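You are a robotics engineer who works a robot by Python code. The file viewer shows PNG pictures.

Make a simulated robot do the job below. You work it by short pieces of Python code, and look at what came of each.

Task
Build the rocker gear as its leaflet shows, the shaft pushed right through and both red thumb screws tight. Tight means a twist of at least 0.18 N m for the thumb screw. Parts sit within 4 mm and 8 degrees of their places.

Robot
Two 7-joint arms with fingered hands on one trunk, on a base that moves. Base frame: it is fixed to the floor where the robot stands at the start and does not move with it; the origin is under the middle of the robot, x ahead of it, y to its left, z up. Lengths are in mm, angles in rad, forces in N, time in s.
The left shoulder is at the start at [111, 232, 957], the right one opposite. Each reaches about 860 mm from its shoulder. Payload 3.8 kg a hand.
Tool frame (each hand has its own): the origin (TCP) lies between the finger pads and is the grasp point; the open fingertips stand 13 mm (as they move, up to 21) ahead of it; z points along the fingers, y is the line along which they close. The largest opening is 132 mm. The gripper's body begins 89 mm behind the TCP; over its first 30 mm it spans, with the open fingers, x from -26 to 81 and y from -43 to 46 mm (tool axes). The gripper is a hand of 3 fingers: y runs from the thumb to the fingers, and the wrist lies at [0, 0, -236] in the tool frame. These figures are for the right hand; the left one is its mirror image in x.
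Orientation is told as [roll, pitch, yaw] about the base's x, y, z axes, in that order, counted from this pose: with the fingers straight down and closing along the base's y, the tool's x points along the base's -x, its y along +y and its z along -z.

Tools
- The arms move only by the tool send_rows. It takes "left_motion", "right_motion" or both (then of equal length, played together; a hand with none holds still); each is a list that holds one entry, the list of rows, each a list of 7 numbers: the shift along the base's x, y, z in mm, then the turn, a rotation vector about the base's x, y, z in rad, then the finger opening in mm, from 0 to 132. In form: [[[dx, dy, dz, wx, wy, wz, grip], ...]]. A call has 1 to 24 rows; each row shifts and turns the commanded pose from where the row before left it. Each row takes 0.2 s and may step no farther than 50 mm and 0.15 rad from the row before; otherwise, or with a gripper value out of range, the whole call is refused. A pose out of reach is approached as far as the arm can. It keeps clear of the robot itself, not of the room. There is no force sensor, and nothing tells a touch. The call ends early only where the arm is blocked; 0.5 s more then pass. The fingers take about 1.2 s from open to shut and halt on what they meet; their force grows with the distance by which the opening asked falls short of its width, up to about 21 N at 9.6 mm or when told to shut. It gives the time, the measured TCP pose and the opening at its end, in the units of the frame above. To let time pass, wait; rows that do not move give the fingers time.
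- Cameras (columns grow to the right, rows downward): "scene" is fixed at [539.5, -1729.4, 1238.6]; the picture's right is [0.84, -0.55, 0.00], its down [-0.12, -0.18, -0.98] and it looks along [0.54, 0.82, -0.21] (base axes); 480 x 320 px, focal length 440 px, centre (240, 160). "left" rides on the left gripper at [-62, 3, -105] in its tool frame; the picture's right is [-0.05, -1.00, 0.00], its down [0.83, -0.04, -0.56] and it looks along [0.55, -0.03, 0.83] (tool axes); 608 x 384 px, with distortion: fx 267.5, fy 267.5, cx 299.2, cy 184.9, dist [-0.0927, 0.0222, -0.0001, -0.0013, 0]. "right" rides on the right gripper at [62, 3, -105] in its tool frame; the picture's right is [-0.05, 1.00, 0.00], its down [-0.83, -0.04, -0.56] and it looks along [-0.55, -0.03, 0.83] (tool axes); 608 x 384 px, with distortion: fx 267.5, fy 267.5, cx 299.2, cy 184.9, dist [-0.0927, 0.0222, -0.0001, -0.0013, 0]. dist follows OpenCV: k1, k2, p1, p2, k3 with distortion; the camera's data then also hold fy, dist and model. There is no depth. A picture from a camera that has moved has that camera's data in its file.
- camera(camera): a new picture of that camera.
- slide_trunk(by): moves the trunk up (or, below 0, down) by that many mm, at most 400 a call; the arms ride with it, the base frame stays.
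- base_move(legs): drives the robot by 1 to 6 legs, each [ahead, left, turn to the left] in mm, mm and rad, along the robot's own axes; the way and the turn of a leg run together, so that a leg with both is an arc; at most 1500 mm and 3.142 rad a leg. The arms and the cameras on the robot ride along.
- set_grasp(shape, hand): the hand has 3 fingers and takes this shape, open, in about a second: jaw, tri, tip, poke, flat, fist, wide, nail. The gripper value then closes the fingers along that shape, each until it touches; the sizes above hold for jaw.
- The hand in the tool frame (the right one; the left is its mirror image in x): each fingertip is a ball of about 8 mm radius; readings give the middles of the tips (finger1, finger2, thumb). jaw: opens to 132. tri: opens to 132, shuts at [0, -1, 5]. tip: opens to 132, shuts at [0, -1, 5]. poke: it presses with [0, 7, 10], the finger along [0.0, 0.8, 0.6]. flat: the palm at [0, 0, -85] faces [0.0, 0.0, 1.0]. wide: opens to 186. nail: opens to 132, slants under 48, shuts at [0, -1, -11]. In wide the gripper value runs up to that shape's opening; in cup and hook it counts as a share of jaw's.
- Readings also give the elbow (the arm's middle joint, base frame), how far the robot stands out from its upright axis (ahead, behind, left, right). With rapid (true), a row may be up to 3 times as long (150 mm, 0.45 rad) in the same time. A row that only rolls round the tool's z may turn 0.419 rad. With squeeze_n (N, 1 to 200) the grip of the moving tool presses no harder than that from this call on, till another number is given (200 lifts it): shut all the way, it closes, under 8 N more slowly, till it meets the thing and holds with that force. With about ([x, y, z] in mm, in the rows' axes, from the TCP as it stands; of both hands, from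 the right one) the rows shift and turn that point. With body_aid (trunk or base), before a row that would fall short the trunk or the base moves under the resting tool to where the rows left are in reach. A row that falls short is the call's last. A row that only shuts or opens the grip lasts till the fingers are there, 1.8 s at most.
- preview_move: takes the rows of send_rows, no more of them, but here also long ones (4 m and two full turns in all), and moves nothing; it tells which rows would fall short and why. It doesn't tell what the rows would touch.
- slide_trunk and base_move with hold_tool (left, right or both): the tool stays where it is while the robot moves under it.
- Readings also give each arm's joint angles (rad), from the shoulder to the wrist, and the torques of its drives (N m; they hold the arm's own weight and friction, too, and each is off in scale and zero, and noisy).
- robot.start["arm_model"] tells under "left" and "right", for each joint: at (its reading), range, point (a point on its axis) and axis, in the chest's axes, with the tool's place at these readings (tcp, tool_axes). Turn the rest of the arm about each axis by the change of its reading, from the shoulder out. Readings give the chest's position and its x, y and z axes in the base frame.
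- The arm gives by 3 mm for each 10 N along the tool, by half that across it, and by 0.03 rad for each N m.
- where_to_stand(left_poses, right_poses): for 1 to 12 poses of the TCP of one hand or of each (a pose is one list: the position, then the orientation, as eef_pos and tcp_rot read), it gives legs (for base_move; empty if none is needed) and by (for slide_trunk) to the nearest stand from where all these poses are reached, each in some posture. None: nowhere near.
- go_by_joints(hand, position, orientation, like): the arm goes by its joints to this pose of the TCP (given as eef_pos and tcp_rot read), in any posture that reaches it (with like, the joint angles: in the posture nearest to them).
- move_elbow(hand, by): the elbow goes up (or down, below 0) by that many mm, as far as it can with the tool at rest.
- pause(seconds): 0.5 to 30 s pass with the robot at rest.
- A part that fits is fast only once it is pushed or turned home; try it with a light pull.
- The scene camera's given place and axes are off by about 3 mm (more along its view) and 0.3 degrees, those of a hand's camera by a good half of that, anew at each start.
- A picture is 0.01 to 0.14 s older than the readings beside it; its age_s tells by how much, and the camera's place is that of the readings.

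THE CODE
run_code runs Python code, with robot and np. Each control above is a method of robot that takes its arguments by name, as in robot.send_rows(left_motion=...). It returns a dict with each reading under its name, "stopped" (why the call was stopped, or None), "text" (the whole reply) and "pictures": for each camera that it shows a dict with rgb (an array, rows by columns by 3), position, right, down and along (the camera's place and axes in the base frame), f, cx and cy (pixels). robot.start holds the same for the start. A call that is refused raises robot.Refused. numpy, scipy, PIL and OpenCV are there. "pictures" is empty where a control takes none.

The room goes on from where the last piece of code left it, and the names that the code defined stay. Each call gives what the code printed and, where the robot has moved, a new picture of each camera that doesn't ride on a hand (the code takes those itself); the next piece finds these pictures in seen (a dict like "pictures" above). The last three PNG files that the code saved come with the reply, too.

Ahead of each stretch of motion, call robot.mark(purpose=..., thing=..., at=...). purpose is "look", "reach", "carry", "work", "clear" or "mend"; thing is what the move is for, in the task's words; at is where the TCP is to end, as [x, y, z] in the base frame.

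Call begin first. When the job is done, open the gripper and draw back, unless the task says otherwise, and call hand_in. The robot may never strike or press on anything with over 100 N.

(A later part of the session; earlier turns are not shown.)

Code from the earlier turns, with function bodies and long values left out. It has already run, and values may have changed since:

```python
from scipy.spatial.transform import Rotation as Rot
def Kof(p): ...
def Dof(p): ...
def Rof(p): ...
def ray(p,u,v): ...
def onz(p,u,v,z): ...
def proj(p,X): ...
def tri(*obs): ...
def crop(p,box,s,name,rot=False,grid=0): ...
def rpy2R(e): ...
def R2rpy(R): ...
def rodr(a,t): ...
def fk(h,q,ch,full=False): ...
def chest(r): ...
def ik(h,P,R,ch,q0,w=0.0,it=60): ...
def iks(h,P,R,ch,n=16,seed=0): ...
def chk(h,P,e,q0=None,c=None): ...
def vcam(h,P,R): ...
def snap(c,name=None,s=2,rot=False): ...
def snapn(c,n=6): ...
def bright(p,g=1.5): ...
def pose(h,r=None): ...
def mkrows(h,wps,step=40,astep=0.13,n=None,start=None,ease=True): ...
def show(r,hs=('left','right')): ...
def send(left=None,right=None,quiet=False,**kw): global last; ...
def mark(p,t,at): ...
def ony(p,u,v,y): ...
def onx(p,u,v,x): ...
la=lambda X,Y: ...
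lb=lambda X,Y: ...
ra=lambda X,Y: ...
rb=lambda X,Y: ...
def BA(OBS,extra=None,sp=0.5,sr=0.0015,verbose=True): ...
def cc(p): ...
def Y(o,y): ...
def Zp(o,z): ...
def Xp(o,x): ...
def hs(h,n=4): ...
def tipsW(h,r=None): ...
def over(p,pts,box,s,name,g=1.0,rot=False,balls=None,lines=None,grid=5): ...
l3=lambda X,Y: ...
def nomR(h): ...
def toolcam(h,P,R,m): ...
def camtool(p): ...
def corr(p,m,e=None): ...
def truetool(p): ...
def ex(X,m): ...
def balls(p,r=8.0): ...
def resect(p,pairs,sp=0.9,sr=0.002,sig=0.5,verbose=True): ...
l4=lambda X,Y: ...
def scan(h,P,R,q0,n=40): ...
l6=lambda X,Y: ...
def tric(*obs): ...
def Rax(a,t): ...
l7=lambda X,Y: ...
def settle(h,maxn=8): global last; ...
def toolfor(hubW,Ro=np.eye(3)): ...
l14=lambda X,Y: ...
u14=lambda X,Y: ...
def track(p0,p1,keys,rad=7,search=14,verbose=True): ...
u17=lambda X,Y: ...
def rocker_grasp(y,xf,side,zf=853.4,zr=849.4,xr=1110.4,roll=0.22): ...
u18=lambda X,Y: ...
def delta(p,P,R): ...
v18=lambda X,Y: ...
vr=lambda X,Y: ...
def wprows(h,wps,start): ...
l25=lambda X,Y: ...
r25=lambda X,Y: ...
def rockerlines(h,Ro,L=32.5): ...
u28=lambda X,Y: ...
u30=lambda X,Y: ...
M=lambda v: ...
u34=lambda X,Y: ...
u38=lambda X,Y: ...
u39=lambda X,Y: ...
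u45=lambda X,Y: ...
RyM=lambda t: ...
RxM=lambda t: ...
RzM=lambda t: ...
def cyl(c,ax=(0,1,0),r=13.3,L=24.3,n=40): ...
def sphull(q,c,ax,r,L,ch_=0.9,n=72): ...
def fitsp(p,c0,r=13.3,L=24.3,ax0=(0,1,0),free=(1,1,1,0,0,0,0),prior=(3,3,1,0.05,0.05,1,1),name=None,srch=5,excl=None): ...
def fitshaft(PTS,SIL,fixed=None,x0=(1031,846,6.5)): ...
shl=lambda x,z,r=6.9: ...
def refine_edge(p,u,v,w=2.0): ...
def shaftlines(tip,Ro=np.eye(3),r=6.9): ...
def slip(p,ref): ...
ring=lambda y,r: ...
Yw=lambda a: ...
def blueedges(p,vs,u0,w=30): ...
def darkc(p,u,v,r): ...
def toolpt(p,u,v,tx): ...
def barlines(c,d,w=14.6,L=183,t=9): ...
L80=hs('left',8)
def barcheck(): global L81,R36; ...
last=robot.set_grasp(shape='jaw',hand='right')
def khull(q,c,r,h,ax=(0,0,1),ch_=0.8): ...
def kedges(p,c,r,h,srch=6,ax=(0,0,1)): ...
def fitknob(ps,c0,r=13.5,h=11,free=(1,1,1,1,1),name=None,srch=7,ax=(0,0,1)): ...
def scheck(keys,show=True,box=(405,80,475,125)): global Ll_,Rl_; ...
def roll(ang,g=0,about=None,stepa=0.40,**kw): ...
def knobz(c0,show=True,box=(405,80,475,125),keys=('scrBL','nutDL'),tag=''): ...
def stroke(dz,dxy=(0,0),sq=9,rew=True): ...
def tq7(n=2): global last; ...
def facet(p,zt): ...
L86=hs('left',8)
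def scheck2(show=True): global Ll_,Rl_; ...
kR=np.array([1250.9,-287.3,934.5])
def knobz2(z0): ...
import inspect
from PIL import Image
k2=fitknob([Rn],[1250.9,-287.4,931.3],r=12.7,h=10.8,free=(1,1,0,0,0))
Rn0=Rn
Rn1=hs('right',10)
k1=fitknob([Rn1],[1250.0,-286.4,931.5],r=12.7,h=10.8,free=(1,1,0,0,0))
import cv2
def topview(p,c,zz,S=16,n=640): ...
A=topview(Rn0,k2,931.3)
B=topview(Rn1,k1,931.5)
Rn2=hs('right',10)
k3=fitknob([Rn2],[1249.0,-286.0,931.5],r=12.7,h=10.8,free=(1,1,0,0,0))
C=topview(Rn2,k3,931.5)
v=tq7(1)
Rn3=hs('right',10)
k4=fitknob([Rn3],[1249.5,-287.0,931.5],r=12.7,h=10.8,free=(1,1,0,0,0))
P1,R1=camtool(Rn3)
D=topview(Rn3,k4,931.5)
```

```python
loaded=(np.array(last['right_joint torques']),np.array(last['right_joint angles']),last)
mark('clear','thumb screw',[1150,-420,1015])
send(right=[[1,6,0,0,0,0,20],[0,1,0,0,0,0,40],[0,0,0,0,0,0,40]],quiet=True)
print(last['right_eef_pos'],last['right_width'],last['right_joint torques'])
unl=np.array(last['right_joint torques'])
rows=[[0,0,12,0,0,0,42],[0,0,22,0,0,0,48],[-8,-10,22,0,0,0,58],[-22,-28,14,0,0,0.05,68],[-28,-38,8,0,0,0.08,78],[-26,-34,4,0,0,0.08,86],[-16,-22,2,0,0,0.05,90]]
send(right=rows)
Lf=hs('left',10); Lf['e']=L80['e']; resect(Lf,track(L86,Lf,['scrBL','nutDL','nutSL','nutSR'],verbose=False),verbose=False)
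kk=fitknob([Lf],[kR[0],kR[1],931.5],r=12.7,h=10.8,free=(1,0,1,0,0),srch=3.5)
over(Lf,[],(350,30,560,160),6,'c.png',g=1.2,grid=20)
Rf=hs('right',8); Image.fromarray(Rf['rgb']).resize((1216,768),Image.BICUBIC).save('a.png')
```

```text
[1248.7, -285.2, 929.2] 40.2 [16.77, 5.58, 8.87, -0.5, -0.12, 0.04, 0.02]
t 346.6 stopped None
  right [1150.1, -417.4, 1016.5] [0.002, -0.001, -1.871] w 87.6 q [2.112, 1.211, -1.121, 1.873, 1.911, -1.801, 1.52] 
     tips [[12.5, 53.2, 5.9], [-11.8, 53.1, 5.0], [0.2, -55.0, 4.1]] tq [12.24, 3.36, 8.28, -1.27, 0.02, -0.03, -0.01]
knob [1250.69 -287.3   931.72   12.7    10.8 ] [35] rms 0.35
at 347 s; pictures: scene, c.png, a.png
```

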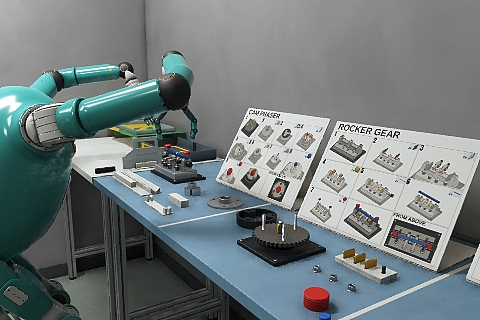

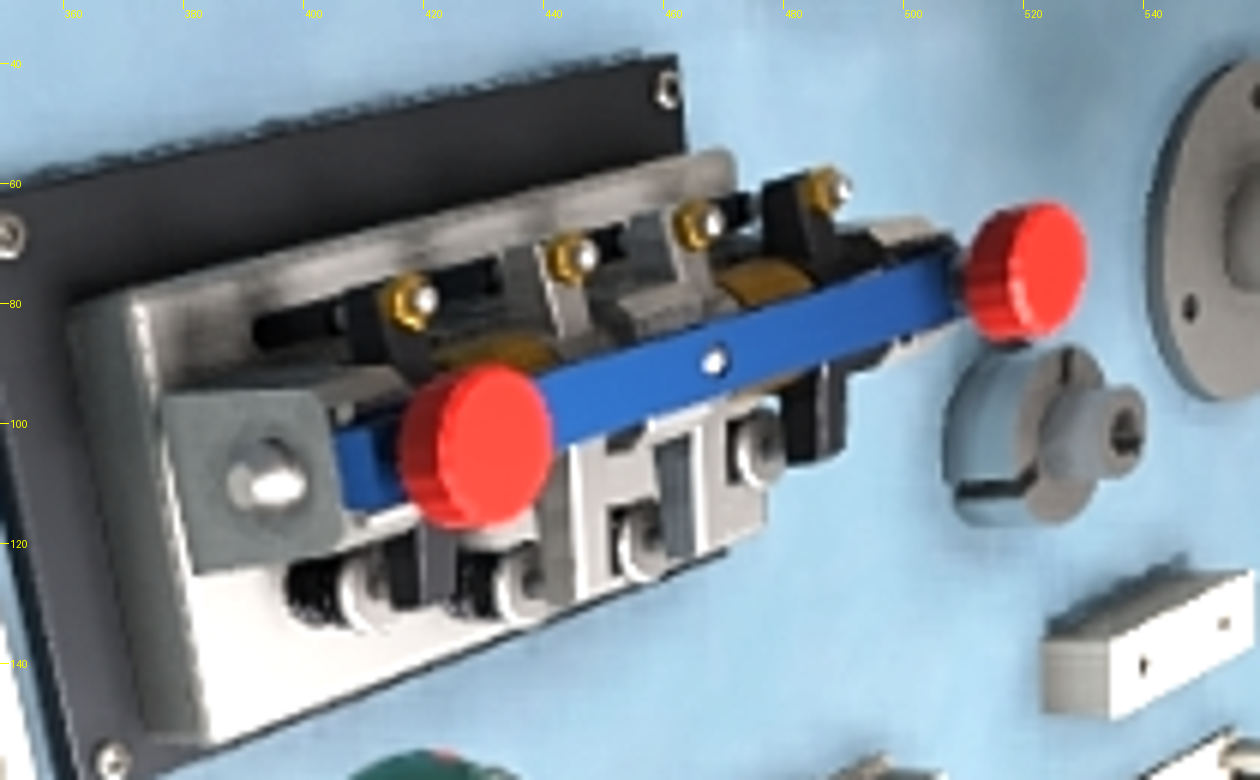

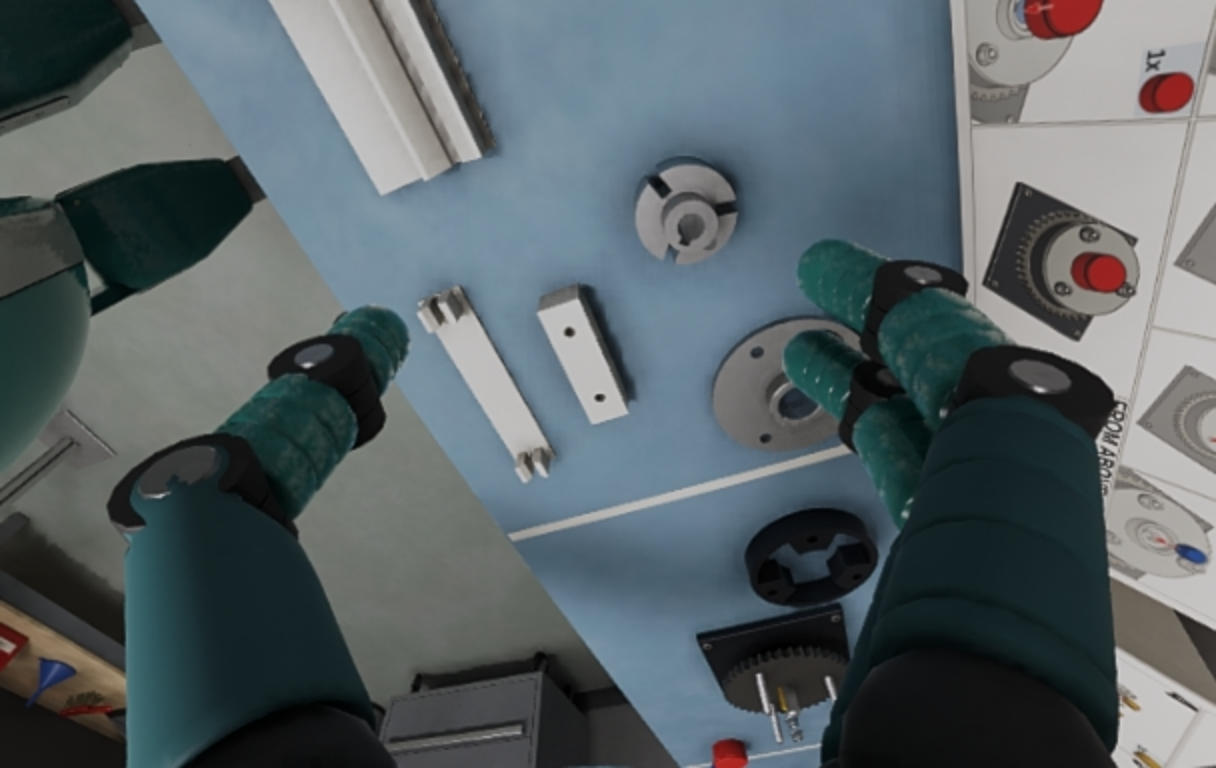

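```python
am=robot.start['arm_model']['right']
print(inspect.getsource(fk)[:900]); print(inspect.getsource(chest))
tqL,qL,rL=loaded
try:
    eps=1e-4; o=fk('right',qL); P0,R0=o[0],o[1]; J=np.zeros((6,7))
    for j in range(7):
        q=qL.copy(); q[j]+=eps; o=fk('right',q); J[:3,j]=(o[0]-P0)/eps/1000; J[3:,j]=Rot.from_matrix(o[1]@R0.T).as_rotvec()/eps
    Jt=np.vstack([R0.T@J[:3],R0.T@J[3:]])
    dt=tqL-unl; w=np.array([.7,.7,.5,.4,.12,.15,.03])
    r=np.array([-3.86,2.36,5])/1000
    A=np.array([Jt[:3].T@e+Jt[3:].T@np.cross(r,e) for e in np.eye(3)]+[Jt[3:].T@np.array([0,0,1.])]).T
    x=np.linalg.lstsq(A/w[:,None],np.r_[dt[:6],0.30]/w,rcond=None)[0]; print('F tool, knob torque',x.round(3),(A@x).round(2),dt.round(2))
except Exception as e: print('err',e)
S=snapn('scene',8); S0=robot.start['pictures']['scene']
box=(80,110,480,320)
a=Image.fromarray(S0['rgb']).crop(box).resize((1200,630),Image.BICUBIC); b=Image.fromarray(S['rgb']).crop(box).resize((1200,630),Image.BICUBIC)
Image.fromarray(np.vstack([np.array(a),np.array(b)])).save('a.png')
Image.fromarray(S['rgb']).crop((140,130,220,190)).resize((960,720),Image.BICUBIC).save('b.png')
```

```text
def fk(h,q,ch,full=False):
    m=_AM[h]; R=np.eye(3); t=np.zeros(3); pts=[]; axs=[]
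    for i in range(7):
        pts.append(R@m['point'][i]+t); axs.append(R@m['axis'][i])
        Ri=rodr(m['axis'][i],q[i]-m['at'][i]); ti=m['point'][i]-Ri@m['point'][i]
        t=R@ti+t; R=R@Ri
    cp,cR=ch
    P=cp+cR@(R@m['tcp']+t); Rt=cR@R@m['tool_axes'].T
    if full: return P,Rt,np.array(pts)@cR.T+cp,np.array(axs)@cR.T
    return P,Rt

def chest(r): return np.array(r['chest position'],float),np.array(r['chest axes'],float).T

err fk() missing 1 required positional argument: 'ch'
at 347 s; pictures: a.png, b.png
```

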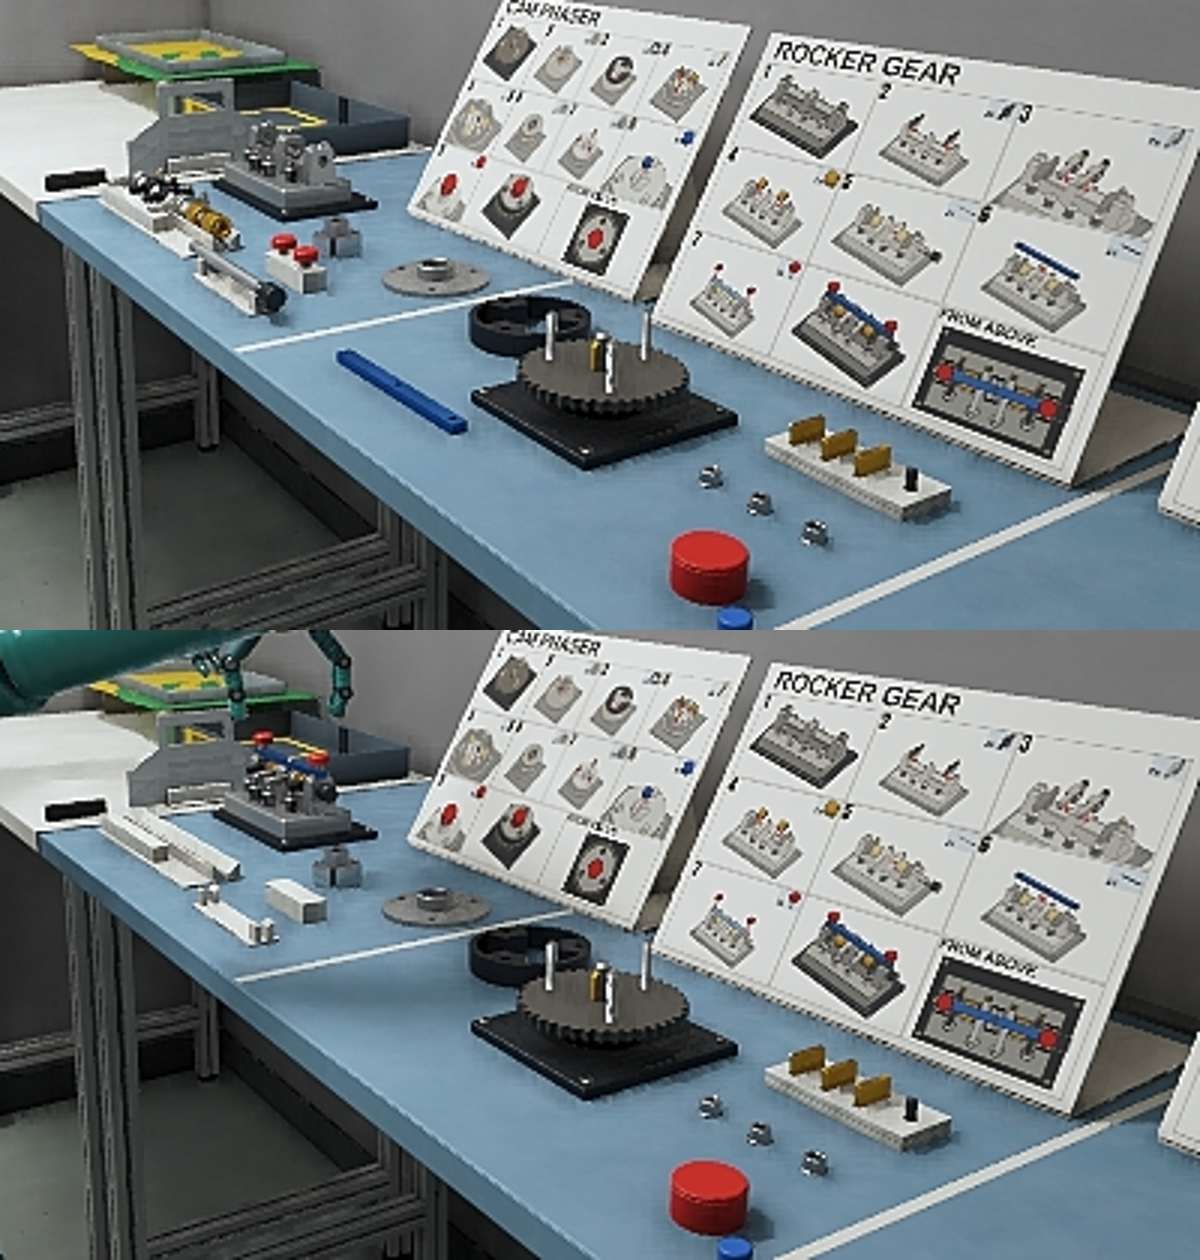

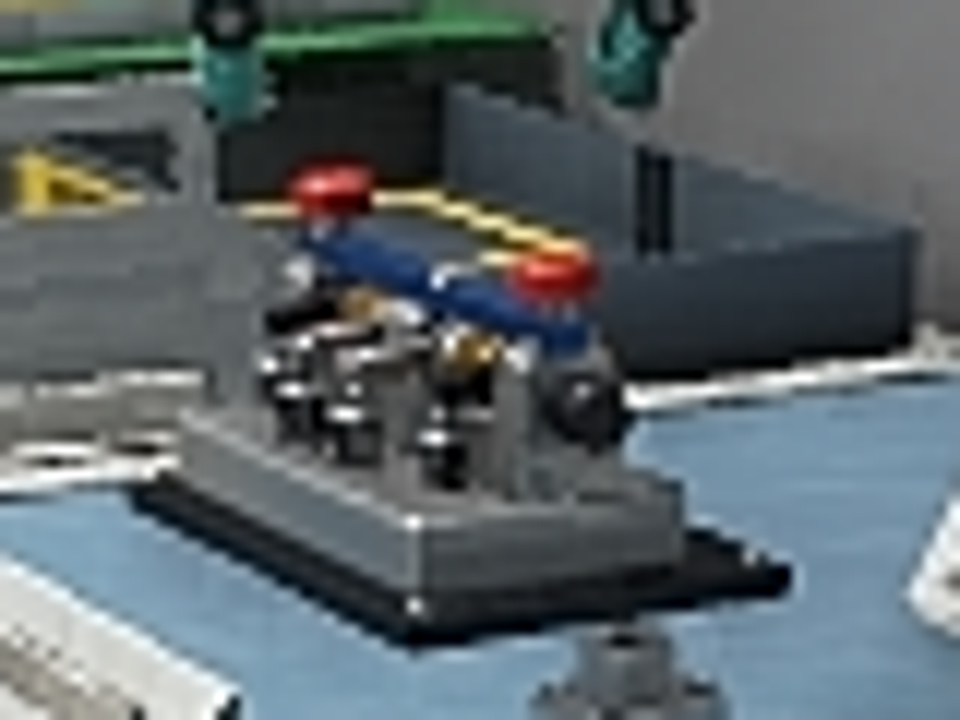

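```python
P0,R0,pts,axs=fk('right',qL,chest(rL),full=True)
Jv=np.array([np.cross(a,(P0-p)/1000) for p,a in zip(pts,axs)]).T; Jw=axs.T
Jt=np.vstack([R0.T@Jv,R0.T@Jw])
dt=tqL-unl; dt[6]=0.30; w=np.array([1.,1.,.8,.6,.12,.15,.03])
r=np.array([-3.86,2.36,5])/1000
A=np.array([Jt[:3].T@e+Jt[3:].T@np.cross(r,e) for e in np.eye(3)]+[Jt[3:].T@np.array([0,0,1.])]).T
x=np.linalg.lstsq(A/w[:,None],dt/w,rcond=None)[0]; print('F tool, knob torque',list(np.round(x,3)),(A@x).round(2),dt.round(2))
```

```text
F tool, knob torque [np.float64(-31.695), np.float64(5.523), np.float64(-7.184), np.float64(0.247)] [-2.51 11.77 -4.79 -1.35 -0.71 -7.76  0.3 ] [-2.34 13.82 -5.49 -1.06 -0.67 -7.69  0.3 ]
at 347 s; pictures: none, as the robot has not moved
```

Request:
hand_in()

```text
Handed in.
```

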